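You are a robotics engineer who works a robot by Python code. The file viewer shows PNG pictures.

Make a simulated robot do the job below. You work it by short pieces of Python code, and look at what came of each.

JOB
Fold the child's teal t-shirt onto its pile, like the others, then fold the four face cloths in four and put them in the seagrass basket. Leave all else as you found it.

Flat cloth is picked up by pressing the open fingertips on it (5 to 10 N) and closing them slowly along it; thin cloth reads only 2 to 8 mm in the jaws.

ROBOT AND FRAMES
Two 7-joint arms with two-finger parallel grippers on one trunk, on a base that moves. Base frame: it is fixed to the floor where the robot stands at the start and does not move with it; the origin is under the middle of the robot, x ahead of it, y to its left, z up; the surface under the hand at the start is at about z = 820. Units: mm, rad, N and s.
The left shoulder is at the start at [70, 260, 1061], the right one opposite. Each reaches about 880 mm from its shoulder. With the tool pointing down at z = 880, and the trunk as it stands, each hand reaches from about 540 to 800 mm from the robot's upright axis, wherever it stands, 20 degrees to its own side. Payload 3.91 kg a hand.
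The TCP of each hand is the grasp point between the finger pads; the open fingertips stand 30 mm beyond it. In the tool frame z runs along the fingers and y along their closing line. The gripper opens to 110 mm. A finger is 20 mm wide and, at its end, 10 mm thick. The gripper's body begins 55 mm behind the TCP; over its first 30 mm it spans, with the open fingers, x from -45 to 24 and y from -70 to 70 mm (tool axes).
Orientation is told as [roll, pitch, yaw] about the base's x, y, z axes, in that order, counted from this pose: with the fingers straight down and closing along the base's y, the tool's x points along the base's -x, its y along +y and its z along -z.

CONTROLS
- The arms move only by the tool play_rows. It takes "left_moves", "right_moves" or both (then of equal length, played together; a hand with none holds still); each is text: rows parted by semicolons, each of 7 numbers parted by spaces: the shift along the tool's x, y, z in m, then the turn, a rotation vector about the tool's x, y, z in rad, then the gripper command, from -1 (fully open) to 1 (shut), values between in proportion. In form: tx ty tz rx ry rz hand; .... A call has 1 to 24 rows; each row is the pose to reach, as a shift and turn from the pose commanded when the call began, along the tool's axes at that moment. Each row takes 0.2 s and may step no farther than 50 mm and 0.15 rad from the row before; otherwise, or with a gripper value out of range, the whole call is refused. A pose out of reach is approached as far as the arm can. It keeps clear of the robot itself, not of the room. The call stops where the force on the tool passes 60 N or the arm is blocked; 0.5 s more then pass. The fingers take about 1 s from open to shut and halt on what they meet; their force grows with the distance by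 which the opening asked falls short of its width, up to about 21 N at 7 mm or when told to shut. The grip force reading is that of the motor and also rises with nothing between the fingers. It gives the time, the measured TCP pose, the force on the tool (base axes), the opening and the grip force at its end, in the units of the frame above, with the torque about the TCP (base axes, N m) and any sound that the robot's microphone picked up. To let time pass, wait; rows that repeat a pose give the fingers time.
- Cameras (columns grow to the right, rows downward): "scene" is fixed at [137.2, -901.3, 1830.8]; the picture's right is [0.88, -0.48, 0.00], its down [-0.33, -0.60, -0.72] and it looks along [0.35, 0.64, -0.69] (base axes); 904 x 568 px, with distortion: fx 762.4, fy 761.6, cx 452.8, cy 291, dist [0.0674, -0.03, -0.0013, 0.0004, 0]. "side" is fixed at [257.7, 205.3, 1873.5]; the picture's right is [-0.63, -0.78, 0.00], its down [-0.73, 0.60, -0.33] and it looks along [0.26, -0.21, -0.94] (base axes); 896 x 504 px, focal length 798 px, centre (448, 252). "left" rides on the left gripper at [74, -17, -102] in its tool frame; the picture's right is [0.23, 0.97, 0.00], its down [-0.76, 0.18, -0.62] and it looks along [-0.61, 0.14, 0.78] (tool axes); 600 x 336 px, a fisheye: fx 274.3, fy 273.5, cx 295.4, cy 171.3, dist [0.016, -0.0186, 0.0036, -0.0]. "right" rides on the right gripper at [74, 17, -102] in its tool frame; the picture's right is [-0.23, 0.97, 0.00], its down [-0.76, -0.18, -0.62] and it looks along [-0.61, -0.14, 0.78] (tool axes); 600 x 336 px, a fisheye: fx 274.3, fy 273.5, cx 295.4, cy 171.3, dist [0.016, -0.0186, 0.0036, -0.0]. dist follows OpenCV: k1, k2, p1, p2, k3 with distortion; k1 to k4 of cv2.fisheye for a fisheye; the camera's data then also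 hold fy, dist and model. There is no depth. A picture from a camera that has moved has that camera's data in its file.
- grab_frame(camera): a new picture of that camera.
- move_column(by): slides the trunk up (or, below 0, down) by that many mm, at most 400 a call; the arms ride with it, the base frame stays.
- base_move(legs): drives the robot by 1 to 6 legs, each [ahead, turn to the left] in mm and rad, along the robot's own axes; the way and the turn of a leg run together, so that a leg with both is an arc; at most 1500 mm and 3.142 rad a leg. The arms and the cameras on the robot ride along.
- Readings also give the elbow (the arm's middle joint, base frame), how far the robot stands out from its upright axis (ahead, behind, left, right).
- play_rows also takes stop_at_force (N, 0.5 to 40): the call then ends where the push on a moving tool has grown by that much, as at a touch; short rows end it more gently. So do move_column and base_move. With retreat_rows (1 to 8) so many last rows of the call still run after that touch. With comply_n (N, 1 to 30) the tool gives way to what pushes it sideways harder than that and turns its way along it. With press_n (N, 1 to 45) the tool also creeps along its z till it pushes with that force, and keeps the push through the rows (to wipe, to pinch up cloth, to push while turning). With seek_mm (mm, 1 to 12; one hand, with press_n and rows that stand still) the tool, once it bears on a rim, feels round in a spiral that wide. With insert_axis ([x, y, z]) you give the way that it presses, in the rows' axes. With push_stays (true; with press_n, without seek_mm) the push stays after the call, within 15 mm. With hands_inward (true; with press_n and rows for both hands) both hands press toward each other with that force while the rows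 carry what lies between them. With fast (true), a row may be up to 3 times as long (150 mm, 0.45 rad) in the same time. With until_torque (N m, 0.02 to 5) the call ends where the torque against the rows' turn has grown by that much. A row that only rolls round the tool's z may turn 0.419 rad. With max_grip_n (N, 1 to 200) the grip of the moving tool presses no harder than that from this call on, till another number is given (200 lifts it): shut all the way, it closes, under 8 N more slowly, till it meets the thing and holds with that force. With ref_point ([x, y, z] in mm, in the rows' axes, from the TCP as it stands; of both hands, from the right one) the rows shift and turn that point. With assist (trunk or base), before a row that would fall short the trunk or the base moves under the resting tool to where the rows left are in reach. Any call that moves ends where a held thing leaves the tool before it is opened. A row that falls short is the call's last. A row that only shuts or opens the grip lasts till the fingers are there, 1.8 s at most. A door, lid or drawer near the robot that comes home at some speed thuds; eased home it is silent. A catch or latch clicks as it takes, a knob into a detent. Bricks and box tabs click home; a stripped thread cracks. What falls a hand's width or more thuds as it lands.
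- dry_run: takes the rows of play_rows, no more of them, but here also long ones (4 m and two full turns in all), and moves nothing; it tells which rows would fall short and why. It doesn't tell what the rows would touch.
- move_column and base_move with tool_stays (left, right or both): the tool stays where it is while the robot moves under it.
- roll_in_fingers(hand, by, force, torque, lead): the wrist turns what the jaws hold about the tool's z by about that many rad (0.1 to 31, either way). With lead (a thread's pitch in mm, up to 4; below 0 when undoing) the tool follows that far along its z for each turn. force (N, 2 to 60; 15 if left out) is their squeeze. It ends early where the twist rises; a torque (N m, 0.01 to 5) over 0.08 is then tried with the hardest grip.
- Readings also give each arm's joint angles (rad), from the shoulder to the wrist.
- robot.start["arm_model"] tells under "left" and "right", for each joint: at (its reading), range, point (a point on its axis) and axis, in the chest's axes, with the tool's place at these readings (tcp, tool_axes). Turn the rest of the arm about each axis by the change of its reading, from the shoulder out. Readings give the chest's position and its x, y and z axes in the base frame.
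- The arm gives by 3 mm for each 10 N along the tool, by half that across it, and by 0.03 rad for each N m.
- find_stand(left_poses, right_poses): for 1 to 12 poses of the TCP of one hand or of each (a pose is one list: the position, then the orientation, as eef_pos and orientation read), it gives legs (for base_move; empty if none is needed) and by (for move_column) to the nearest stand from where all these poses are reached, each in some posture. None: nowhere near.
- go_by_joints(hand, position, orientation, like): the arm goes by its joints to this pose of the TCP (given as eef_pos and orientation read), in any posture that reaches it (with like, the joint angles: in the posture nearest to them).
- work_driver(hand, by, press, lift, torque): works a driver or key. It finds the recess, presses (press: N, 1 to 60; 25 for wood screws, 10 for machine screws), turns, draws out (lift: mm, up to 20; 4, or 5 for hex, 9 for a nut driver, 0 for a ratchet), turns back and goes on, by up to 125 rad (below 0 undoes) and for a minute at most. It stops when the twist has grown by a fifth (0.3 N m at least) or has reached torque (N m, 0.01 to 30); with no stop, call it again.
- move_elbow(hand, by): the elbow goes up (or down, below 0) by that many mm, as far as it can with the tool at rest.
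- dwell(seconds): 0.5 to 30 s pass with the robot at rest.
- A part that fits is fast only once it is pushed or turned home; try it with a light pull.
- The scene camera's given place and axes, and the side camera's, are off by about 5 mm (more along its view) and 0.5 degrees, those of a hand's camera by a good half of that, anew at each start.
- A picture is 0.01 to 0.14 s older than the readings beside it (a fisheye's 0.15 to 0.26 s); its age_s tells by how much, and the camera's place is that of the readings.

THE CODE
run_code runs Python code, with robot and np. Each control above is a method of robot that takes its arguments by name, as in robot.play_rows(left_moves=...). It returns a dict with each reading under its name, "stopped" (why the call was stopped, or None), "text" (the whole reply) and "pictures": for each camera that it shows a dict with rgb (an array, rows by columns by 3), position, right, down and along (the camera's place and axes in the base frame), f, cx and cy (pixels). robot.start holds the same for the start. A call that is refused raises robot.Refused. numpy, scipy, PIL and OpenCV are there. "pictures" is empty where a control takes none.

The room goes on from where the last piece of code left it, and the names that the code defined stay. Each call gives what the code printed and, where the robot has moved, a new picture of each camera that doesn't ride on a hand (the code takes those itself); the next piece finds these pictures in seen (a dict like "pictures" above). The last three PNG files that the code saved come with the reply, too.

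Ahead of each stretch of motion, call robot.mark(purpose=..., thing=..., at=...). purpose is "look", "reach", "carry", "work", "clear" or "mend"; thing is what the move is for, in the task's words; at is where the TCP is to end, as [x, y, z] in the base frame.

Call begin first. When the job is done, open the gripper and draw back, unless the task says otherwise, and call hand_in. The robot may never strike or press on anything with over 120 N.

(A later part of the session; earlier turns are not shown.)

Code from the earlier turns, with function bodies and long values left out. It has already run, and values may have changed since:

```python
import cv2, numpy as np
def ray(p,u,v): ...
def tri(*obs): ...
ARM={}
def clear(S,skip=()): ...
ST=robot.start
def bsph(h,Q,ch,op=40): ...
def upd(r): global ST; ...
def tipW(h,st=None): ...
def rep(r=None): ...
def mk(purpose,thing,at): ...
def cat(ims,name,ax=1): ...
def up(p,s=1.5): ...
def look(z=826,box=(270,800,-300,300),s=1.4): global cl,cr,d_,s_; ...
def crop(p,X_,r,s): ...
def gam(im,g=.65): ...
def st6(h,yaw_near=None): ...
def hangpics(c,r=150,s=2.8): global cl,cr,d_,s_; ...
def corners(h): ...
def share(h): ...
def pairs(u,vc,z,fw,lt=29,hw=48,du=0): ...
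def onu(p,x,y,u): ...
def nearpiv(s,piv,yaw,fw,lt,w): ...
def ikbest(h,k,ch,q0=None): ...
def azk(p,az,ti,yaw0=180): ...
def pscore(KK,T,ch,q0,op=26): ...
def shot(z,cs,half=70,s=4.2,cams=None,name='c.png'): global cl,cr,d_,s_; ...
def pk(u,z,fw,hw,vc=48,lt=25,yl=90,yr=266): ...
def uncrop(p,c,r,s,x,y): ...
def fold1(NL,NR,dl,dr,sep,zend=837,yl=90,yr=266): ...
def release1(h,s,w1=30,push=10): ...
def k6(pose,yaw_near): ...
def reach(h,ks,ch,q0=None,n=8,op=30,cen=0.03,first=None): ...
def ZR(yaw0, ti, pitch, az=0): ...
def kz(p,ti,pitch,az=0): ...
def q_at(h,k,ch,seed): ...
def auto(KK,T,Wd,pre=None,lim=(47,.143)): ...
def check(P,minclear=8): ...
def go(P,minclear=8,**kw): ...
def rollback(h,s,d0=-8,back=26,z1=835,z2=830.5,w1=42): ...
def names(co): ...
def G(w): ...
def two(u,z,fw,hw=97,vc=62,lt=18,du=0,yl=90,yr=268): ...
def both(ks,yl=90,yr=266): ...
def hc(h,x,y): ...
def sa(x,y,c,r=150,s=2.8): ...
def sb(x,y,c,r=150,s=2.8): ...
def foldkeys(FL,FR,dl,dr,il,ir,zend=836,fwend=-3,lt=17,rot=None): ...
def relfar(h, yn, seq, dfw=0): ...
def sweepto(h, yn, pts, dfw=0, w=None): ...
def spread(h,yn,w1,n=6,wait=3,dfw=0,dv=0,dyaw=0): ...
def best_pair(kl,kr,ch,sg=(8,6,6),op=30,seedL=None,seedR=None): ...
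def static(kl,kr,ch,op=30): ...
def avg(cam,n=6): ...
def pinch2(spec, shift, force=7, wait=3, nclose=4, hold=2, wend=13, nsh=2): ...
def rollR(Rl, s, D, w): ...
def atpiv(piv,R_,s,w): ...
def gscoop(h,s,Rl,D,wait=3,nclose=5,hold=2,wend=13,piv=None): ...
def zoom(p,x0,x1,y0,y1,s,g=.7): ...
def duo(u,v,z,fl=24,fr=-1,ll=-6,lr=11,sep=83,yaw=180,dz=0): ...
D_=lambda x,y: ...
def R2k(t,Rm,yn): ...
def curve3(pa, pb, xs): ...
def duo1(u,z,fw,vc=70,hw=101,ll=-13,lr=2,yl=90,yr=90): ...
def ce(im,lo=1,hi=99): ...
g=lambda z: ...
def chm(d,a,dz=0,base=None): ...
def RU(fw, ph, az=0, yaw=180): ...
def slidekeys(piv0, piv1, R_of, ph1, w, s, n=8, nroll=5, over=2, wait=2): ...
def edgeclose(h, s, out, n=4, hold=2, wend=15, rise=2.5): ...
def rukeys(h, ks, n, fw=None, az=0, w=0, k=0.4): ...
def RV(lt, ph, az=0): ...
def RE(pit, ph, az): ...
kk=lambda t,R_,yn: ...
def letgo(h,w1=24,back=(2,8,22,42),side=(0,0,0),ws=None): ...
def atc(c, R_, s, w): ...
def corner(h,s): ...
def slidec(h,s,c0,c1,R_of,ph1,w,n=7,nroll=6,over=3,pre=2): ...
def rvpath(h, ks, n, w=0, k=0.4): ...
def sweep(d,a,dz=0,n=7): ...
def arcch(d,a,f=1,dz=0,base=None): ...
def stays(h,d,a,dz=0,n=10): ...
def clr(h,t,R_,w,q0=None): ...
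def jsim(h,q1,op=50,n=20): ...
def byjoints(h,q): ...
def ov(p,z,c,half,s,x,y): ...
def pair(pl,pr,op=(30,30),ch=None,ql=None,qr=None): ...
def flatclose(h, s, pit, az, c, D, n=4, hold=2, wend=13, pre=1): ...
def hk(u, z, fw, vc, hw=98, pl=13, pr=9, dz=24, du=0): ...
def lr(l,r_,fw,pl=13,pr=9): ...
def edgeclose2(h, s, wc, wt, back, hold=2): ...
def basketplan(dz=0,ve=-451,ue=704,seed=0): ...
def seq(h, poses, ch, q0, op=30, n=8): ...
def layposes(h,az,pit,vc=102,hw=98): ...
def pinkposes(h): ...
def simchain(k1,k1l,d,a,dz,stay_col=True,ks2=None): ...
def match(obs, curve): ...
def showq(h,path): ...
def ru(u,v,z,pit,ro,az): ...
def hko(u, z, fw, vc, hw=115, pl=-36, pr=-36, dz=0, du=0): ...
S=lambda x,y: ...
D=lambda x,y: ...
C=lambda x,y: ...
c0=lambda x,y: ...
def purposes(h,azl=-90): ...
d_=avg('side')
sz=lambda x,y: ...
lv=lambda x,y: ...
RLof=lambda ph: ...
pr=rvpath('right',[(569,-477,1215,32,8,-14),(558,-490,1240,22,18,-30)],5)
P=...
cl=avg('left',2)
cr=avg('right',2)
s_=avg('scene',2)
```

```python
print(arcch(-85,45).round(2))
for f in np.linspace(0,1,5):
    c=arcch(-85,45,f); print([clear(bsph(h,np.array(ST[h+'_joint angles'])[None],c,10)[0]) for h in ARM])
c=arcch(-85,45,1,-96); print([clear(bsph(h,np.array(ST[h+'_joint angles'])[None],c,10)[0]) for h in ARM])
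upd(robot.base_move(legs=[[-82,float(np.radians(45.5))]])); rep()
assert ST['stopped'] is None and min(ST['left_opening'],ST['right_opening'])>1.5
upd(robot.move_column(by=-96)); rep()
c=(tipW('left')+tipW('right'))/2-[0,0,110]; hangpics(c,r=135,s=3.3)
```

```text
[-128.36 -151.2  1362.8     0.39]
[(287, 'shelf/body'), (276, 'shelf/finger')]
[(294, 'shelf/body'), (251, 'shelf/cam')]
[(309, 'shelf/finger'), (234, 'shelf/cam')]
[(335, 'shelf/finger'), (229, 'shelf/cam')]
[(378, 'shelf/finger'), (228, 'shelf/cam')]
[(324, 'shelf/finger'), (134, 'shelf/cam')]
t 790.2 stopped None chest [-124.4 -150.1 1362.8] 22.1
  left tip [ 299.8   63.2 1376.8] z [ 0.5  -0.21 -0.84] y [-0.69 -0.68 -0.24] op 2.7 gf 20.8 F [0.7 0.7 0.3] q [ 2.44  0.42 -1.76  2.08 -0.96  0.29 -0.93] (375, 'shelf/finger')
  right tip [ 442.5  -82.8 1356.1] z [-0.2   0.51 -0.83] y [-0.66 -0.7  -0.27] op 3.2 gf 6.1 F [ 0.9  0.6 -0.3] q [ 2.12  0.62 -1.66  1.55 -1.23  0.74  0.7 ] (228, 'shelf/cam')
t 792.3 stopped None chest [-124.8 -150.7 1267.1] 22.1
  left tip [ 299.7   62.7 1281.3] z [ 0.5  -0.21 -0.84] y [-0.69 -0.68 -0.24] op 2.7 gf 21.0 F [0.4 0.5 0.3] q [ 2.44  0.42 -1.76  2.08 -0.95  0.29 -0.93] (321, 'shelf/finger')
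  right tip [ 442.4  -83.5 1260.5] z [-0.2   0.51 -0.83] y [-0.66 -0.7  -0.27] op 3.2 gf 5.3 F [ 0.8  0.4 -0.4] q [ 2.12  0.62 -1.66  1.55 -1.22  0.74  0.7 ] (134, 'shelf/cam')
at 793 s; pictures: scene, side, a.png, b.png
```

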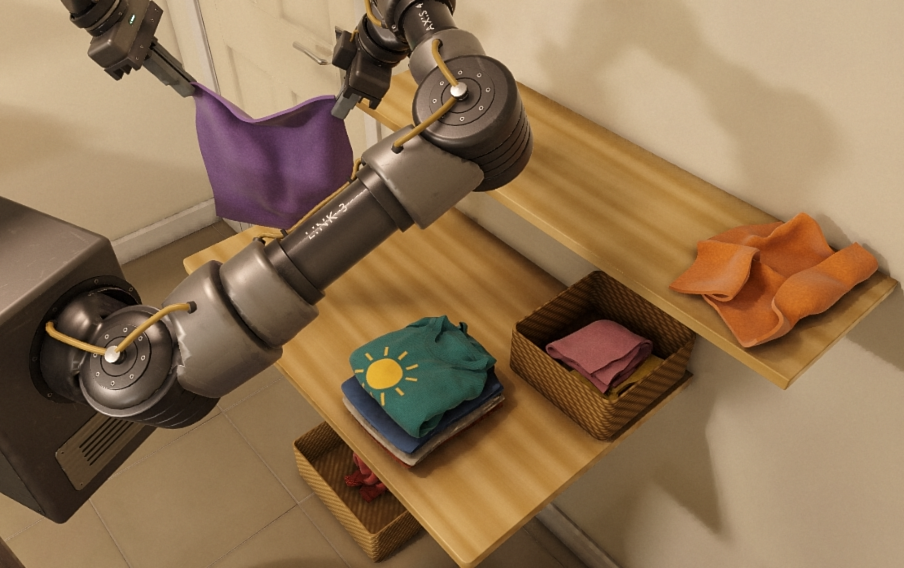

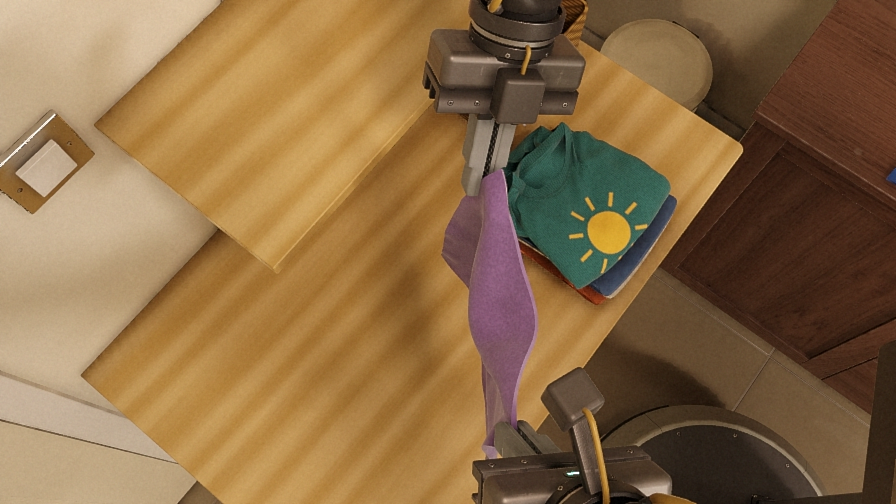

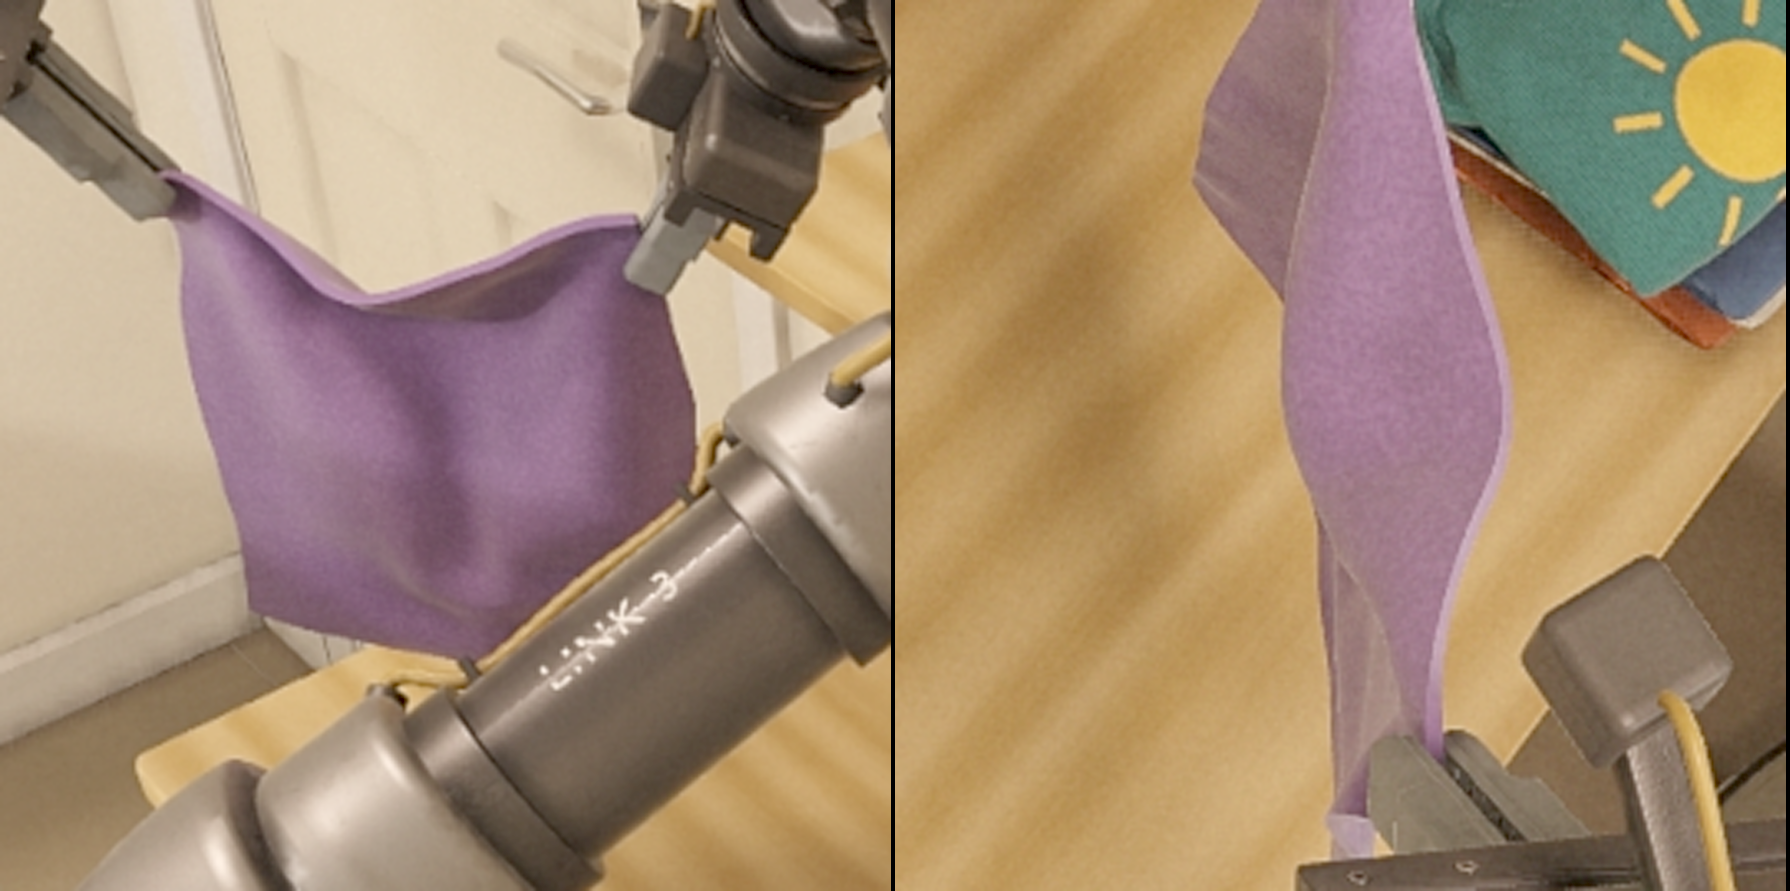

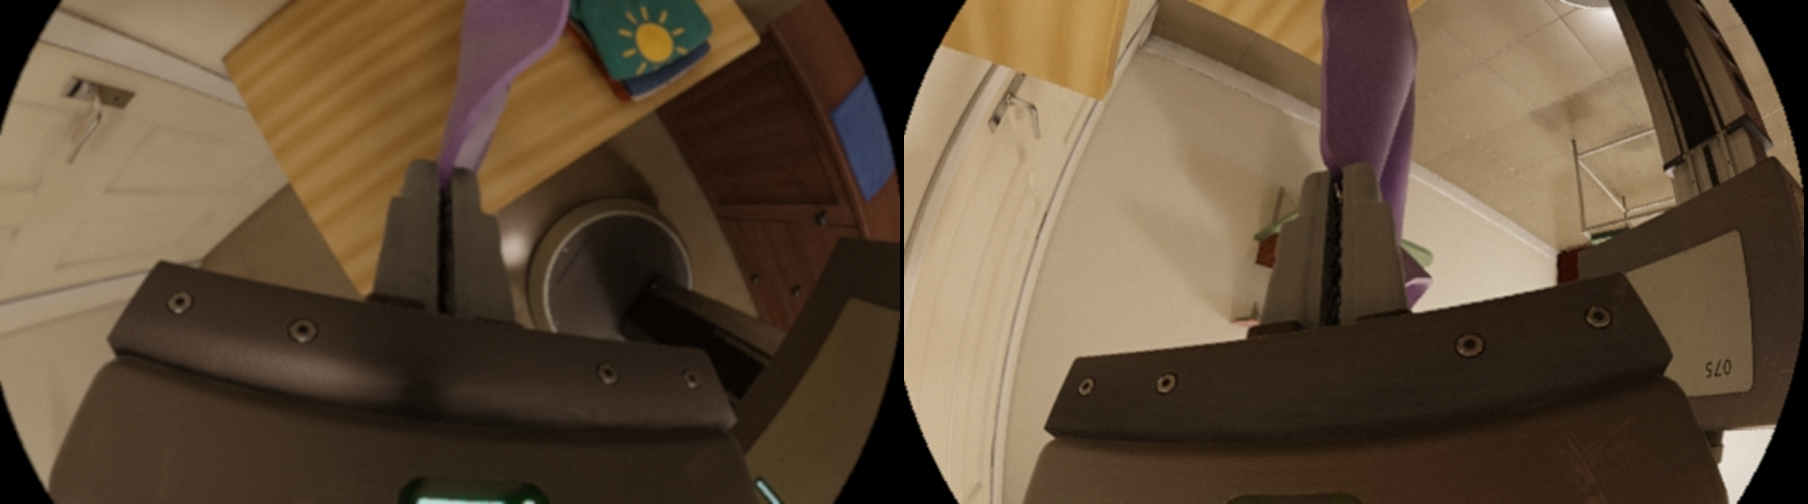

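```python
US=lambda x,y:uncrop(s_,c,135,3.3,x,y); UD=lambda x,y:uncrop(d_,c,135,3.3,x-895,y)
print('TR',tri(US(636,215),(d_,503,170)),tipW('right').round())
print('TL',tri(US(163,173),UD(1440,755)),tipW('left').round())
print('BL',tri(US(250,608),UD(1335,820)))
print('top mid',tri(US(372,300),UD(1508,410)))
o,d=ray(*UD(1195,180)); print([ (o+d*(z-o[2])/d[2]).round() for z in (1030,1045,1060)])
cat([gam(crop(d_,tipW('right'),50,8)),gam(crop(s_,tipW('right'),40,10))],'a.png')
```

```text
TR (array([ 430.1,  -97.5, 1294.6]), [1.0, 1.0]) [ 442.  -83. 1261.]
TL (array([ 300.3,   59. , 1294.3]), [1.2, 1.2]) [ 300.   63. 1281.]
BL (array([ 301.9,   64.4, 1065. ]), [12.0, 12.0])
top mid (array([ 339.2,  -23.8, 1256.1]), [3.6, 3.6])
[array([ 481.,  -82., 1030.]), array([ 478.,  -78., 1045.]), array([ 475.,  -74., 1060.])]
at 793 s; pictures: a.png
```

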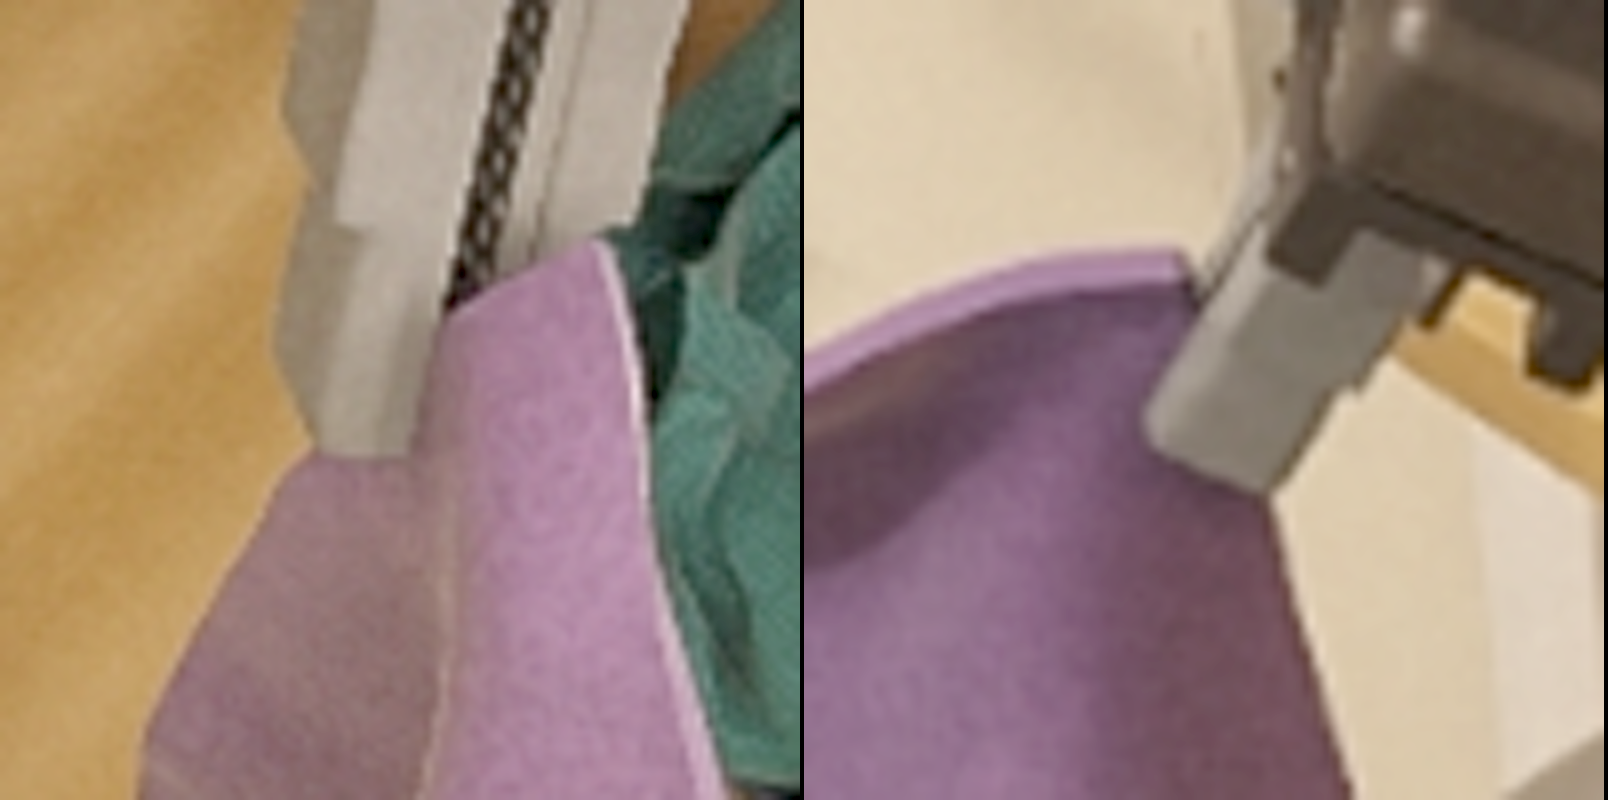

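```python
def hkm(u,z,fw,vc,hw=115,pl=30,pr=-32,dz=23,du=0):
    # left camera inward, right camera outward; the right hand dz lower along the cloth
    o=np.array([np.sin(np.radians(fw)),0,-np.cos(np.radians(fw))])*dz
    return list(R2k(np.array([u,vc+hw,z],float),RU(pl,fw,-90),90)),list(R2k(np.array([u+du,vc-hw,z],float)+o,RU(pr,fw,-90),90))
k0l,k0r=st6('left',130),st6('right',130); print(k0l.round(),k0r.round())
def KKof(ks): return {'left':[st6('left',110)]+[k[0] for k in ks],'right':[st6('right',110)]+[k[1] for k in ks]}
ks=[hkm(275,1150,6,112,113),hkm(250,1032,2,122,116)]
ks[0][0][3]+=6; ks[0][1][3]+=6
P=auto(KKof(ks),[9,5],[0]*3); check(P)
print([np.linalg.norm(x[0]-y[0]).round() for x,y in zip(P['left'],P['right'])])
ks2=[hkm(350,985,8,122,116),hkm(455,925,12,122,116)]
P2=auto(KKof(ks+ks2),[9,5,4,5],[0]*5); check(P2); showq('right',P2['right'])
```

```text
[ 300.   63. 1281.  131.   31.  -14.] [ 442.  -83. 1261.  141.  -14.   32.]
  left 14 rows (np.float64(30.2), np.float64(0.118)) margin 0.39 clear 0 (315, 'shelf/finger') err 0.0 jump 0.2 endq [ 1.98  0.75 -2.17  1.82 -0.8   0.59 -2.36]
  right 14 rows (np.float64(32.4), np.float64(0.116)) margin 0.15 clear 13 (115, 'shelf/elbow') err 0.0 jump 0.27 endq [ 1.7   0.31 -1.74  2.33 -1.01 -0.42  2.3 ]
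  mutual (185, 'cam/body')
[np.float64(200.0), np.float64(198.0), np.float64(200.0), np.float64(204.0), np.float64(209.0), np.float64(215.0), np.float64(220.0), np.float64(224.0), np.float64(227.0), np.float64(229.0), np.float64(231.0), np.float64(232.0), np.float64(233.0), np.float64(233.0)]
  left 23 rows (np.float64(33.8), np.float64(0.118)) margin 0.36 clear 0 (315, 'shelf/finger') err 0.0 jump 0.2 endq [ 1.61  0.28 -2.21  0.9  -0.59  0.8  -2.59]
  right 23 rows (np.float64(34.5), np.float64(0.116)) margin 0.15 clear 22 (46, 'pile/cam') err 0.0 jump 0.27 endq [ 1.45  0.49 -1.81  1.7  -0.7  -0.31  1.39]
  mutual (185, 'cam/body')
0 [ 416.  -70. 1251.] [ 2.09  0.64 -1.58  1.72 -1.18  0.61  0.97] 0.28 141.0 0.0
1 [ 392.  -57. 1239.] [ 2.07  0.64 -1.53  1.86 -1.15  0.49  1.21] 0.31 155.0 0.0
2 [ 369.  -45. 1226.] [ 2.05  0.62 -1.51  1.97 -1.13  0.38  1.42] 0.33 172.0 0.0
3 [ 348.  -34. 1212.] [ 2.04  0.59 -1.5   2.07 -1.12  0.29  1.62] 0.35 169.0 0.0
4 [ 330.  -24. 1197.] [ 2.03  0.55 -1.5   2.15 -1.11  0.19  1.79] 0.36 164.0 0.0
5 [ 313.  -16. 1180.] [ 2.02  0.5  -1.51  2.21 -1.11  0.1   1.95] 0.3 159.0 0.0
6 [ 298.   -9. 1163.] [ 2.01  0.46 -1.53  2.26 -1.1   0.02  2.08] 0.25 147.0 0.0
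7 [ 287.   -4. 1146.] [ 1.99  0.42 -1.56  2.3  -1.1  -0.05  2.19] 0.21 136.0 0.0
8 [ 277.   -1. 1127.] [ 1.96  0.38 -1.58  2.33 -1.09 -0.12  2.27] 0.18 129.0 0.0
9 [ 270.    1. 1105.] [ 1.92  0.36 -1.61  2.35 -1.08 -0.19  2.32] 0.16 127.0 0.0
10 [ 262.    3. 1080.] [ 1.87  0.34 -1.65  2.36 -1.07 -0.26  2.35] 0.15 130.0 0.0
11 [ 256.    5. 1053.] [ 1.81  0.32 -1.68  2.35 -1.05 -0.32  2.35] 0.16 138.0 0.0
12 [ 252.    6. 1028.] [ 1.74  0.32 -1.71  2.34 -1.03 -0.38  2.33] 0.17 127.0 0.0
13 [ 251.    6. 1009.] [ 1.69  0.32 -1.74  2.33 -1.01 -0.42  2.3 ] 0.19 115.0 0.0
14 [262.   6. 995.] [ 1.66  0.34 -1.75  2.29 -1.   -0.44  2.22] 0.22 105.0 0.0
15 [290.   6. 984.] [ 1.62  0.38 -1.76  2.23 -0.97 -0.44  2.09] 0.29 97.0 0.0
16 [324.   6. 973.] [ 1.59  0.42 -1.77  2.15 -0.93 -0.43  1.94] 0.37 92.0 0.0
17 [353.   6. 962.] [ 1.57  0.45 -1.78  2.07 -0.89 -0.42  1.82] 0.45 88.0 0.0
18 [376.   6. 950.] [ 1.54  0.47 -1.78  2.   -0.85 -0.41  1.72] 0.52 86.0 0.0
19 [398.   6. 938.] [ 1.51  0.48 -1.79  1.93 -0.81 -0.39  1.63] 0.59 75.0 0.0
20 [420.   6. 927.] [ 1.49  0.49 -1.8   1.85 -0.78 -0.37  1.54] 0.66 65.0 0.0
21 [440.   6. 915.] [ 1.47  0.49 -1.81  1.78 -0.74 -0.34  1.46] 0.73 55.0 0.0
22 [460.   6. 903.] [ 1.45  0.49 -1.81  1.7  -0.7  -0.31  1.39] 0.75 46.0 0.0
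at 793 s; pictures: none, as the robot has not moved
```

```python
go(P)
c=(250,122,920); hangpics(c,r=125,s=3.4)
```

```text
left 14 rows (np.float64(30.2), np.float64(0.118)) margin 0.39 clear 0 (315, 'shelf/finger') err 0.0 jump 0.2 endq [ 1.98  0.75 -2.17  1.82 -0.8   0.59 -2.36]
  right 14 rows (np.float64(32.4), np.float64(0.116)) margin 0.15 clear 13 (115, 'shelf/elbow') err 0.0 jump 0.27 endq [ 1.7   0.31 -1.74  2.33 -1.01 -0.42  2.3 ]
  mutual (185, 'cam/body')
t 796.7 stopped None chest [-124.1 -150.2 1266.8] 22.1
  left tip [ 250.6  238.2 1031.7] z [ 0.03 -0.5  -0.86] y [-1.   -0.   -0.04] op 2.7 gf 21.1 F [0.9 0.3 0.5] q [ 1.98  0.76 -2.17  1.83 -0.8   0.59 -2.36] (265, 'counter/finger')
  right tip [ 251.3    6.8 1008.1] z [ 0.03  0.53 -0.85] y [-1.   -0.   -0.04] op 3.2 gf 5.6 F [ 0.8  1.5 -0.1] q [ 1.65  0.32 -1.68  2.33 -1.08 -0.42  2.3 ] (105, 'shelf/elbow')
at 798 s; pictures: scene, side, a.png, b.png
```

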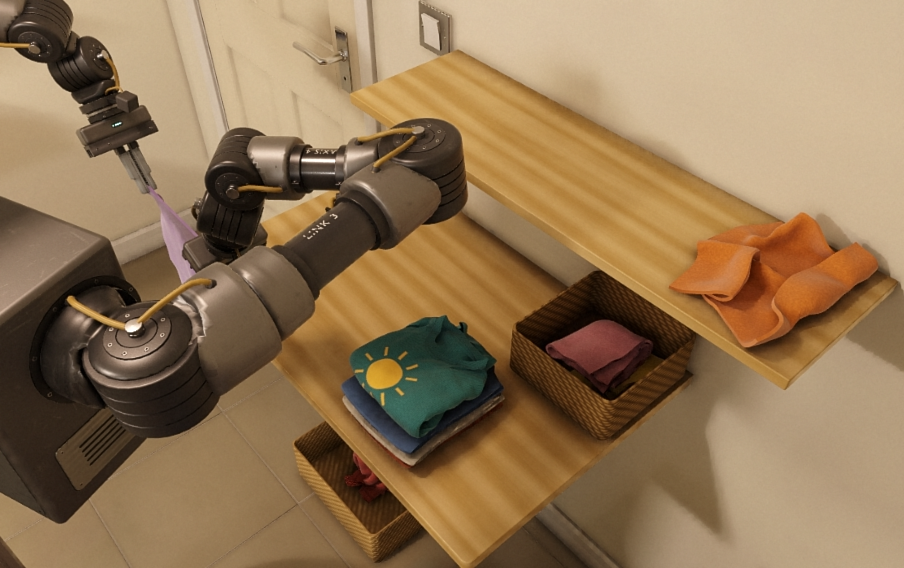

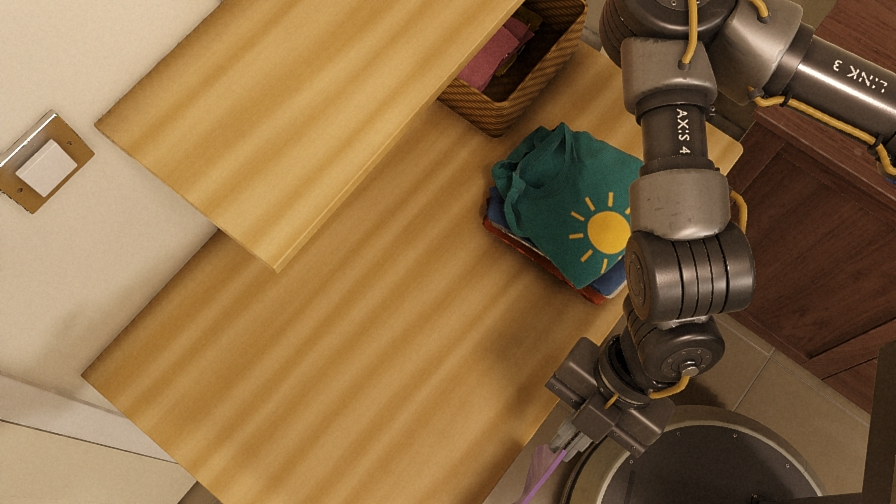

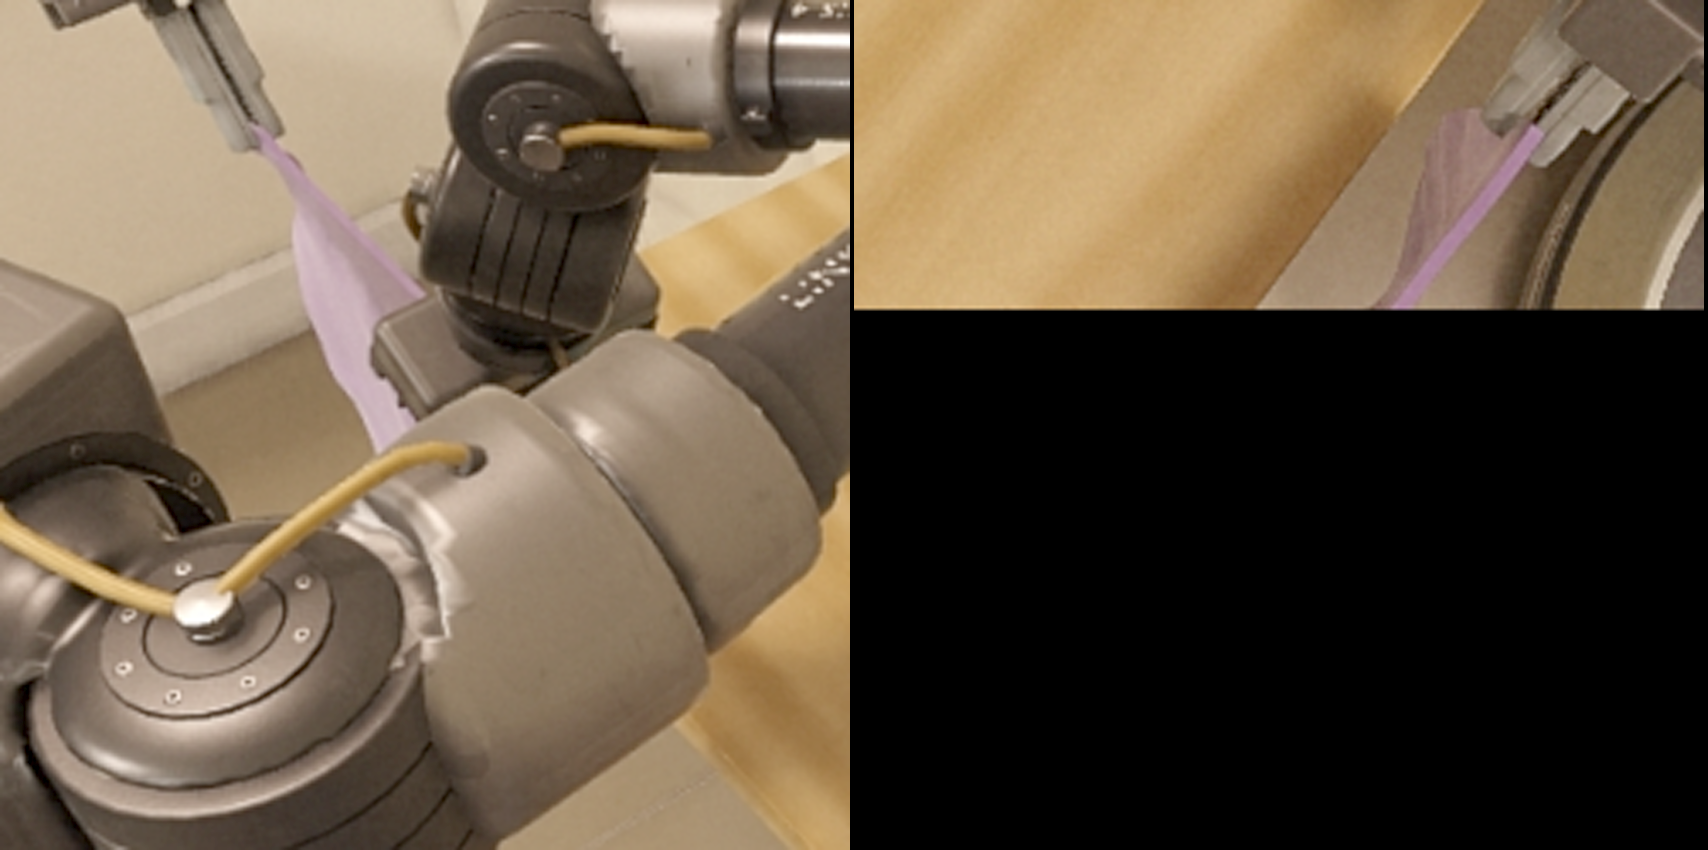

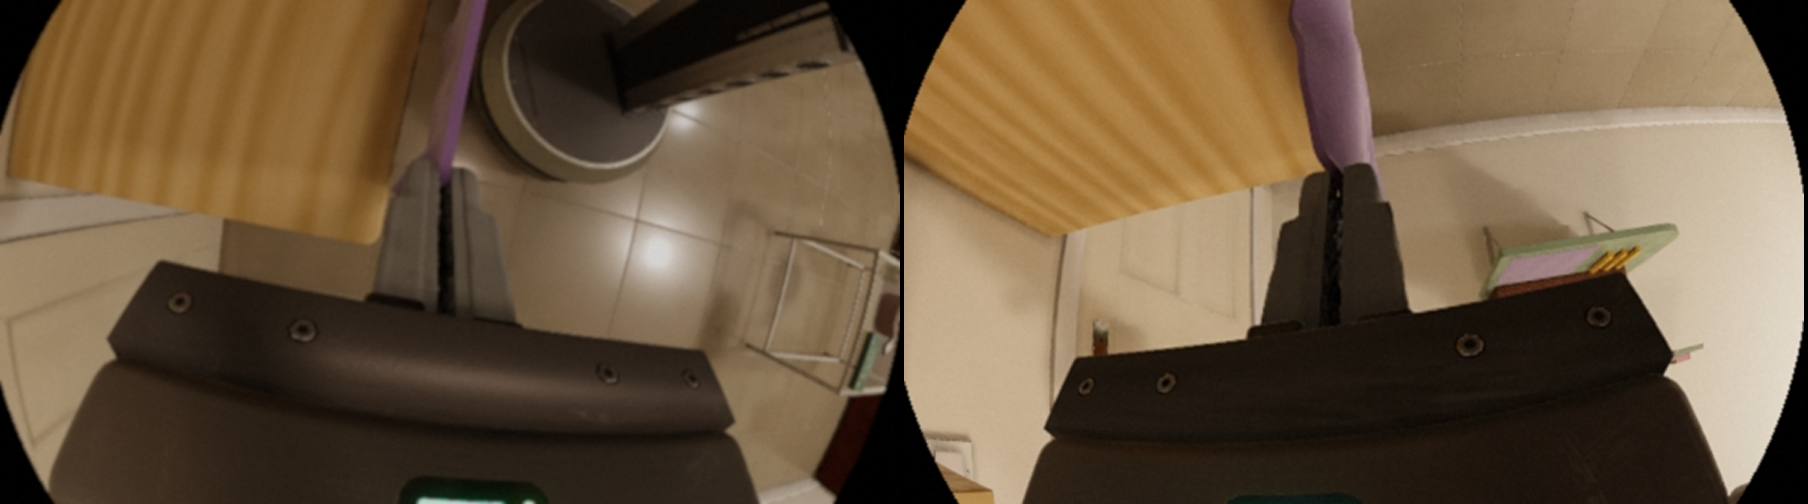

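```python
mk('work','purple face cloth, first fold',(460,122,950))
ks=[hkm(355,992,8,122,115),hkm(462,940,12,122,115)]
P=auto(KKof(ks),[5,6],[0]*3); go(P)
look(826,(240,530,-40,300),2.6)
```

```text
left 11 rows (np.float64(22.8), np.float64(0.024)) margin 0.36 clear 10 (165, 'counter/body') err 0.0 jump 0.12 endq [ 1.63  0.27 -2.21  0.88 -0.6   0.83 -2.58]
  right 11 rows (np.float64(23.3), np.float64(0.024)) margin 0.24 clear 10 (51, 'shelf/w5') err 0.0 jump 0.1 endq [ 1.45  0.5  -1.74  1.7  -0.77 -0.3   1.39]
  mutual (232, 'cam/body')
t 802.2 stopped None chest [-124.1 -150.4 1266.9] 22.1
  left tip [462.2 237.8 938.7] z [ 0.17 -0.5  -0.85] y [-0.98  0.   -0.2 ] op 2.7 gf 20.6 F [0.9 0.8 0.3] q [ 1.64  0.26 -2.25  0.87 -0.56  0.85 -2.55] (165, 'counter/body')
  right tip [467.3   7.7 917. ] z [ 0.17  0.53 -0.83] y [-0.98  0.   -0.2 ] op 3.2 gf 6.1 F [ 0.7  0.8 -0.1] q [ 1.43  0.5  -1.71  1.69 -0.79 -0.3   1.37] (49, 'shelf/w5')
at 802 s; pictures: scene, side, a.png, b.png
```

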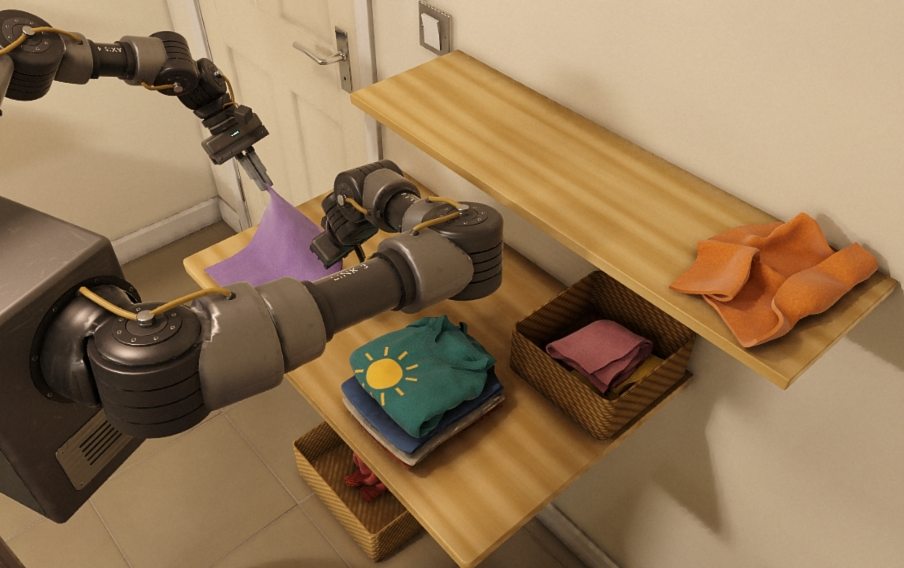

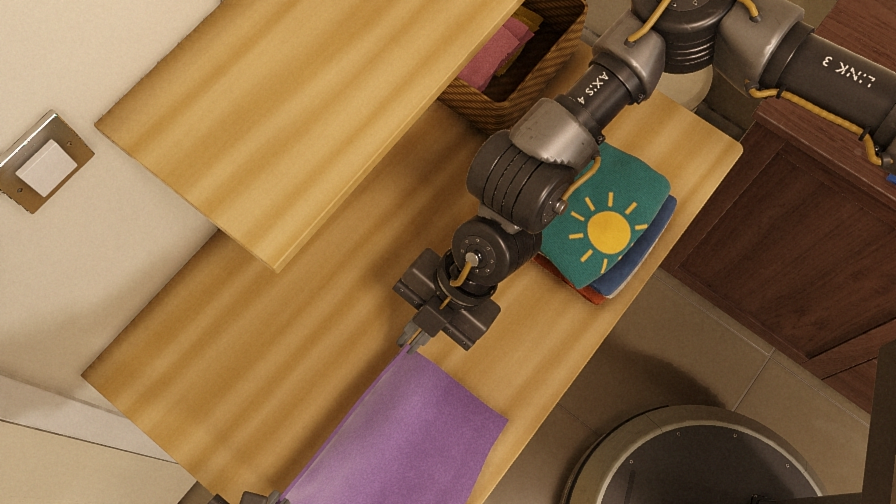

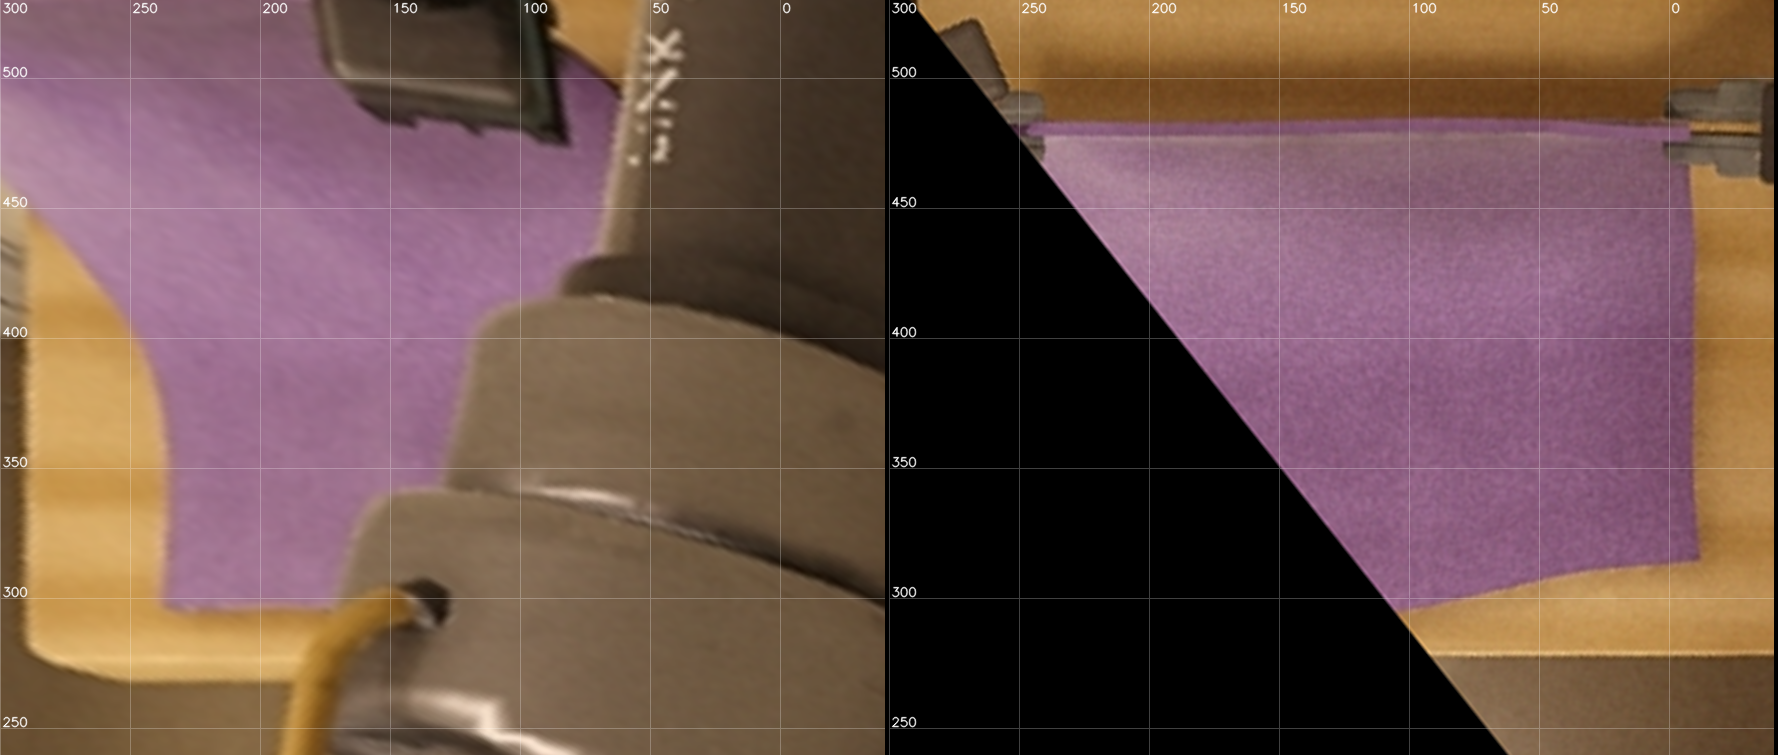

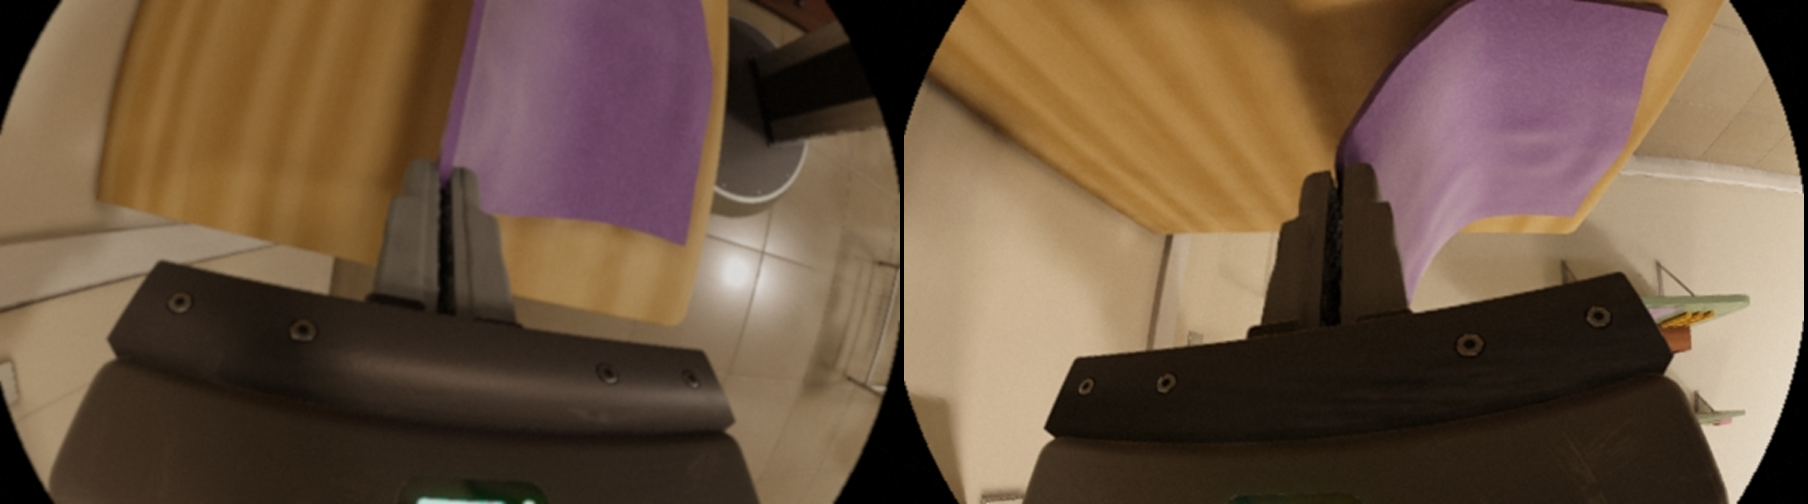

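```python
def lrm(l,r_,fw,pl=30,pr=-30): return list(R2k(np.array(l,float),RU(pl,fw,-90),90)),list(R2k(np.array(r_,float),RU(pr,fw,-90),90))
ks=[lrm((432,236,918),(441,6,897),14,30,-31),lrm((385,235,897),(402,4,880),20,29,-29),lrm((343,234,868),(370,3,859),26,28,-28),lrm((317,233,840),(350,3,839),31,27,-27)]
P=auto(KKof(ks),[2,3,3,3],[0]*5); go(P)
look(828,(260,500,-40,300),2.6)
```

```text
left 11 rows (np.float64(19.2), np.float64(0.038)) margin 0.2 clear 10 (56, 'counter/body') err 0.0 jump 0.12 endq [ 1.46  0.76 -2.18  1.7  -0.22  0.04 -2.8 ]
  right 11 rows (np.float64(17.6), np.float64(0.039)) margin 0.54 clear 7 (28, 'pile/cam') err 0.0 jump 0.09 endq [ 1.25  0.3  -1.89  1.97 -0.87 -1.09  1.6 ]
  mutual (212, 'cam/body')
t 805.3 stopped None chest [-123.9 -150.7 1266.9] 22.1
  left tip [317.6 232.9 839.6] z [ 0.46 -0.45 -0.76] y [-0.86 -0.   -0.52] op 2.7 gf 20.6 F [0.9 1.  0.6] q [ 1.46  0.76 -2.19  1.7  -0.2   0.04 -2.79] (56, 'counter/body')
  right tip [350.2   3.1 838.8] z [ 0.46  0.46 -0.76] y [-0.85  0.   -0.52] op 3.2 gf 5.5 F [0.3 0.1 0.1] q [ 1.25  0.3  -1.9   1.97 -0.86 -1.09  1.6 ] (30, 'pile/cam')
at 805 s; pictures: scene, side, a.png, b.png
```

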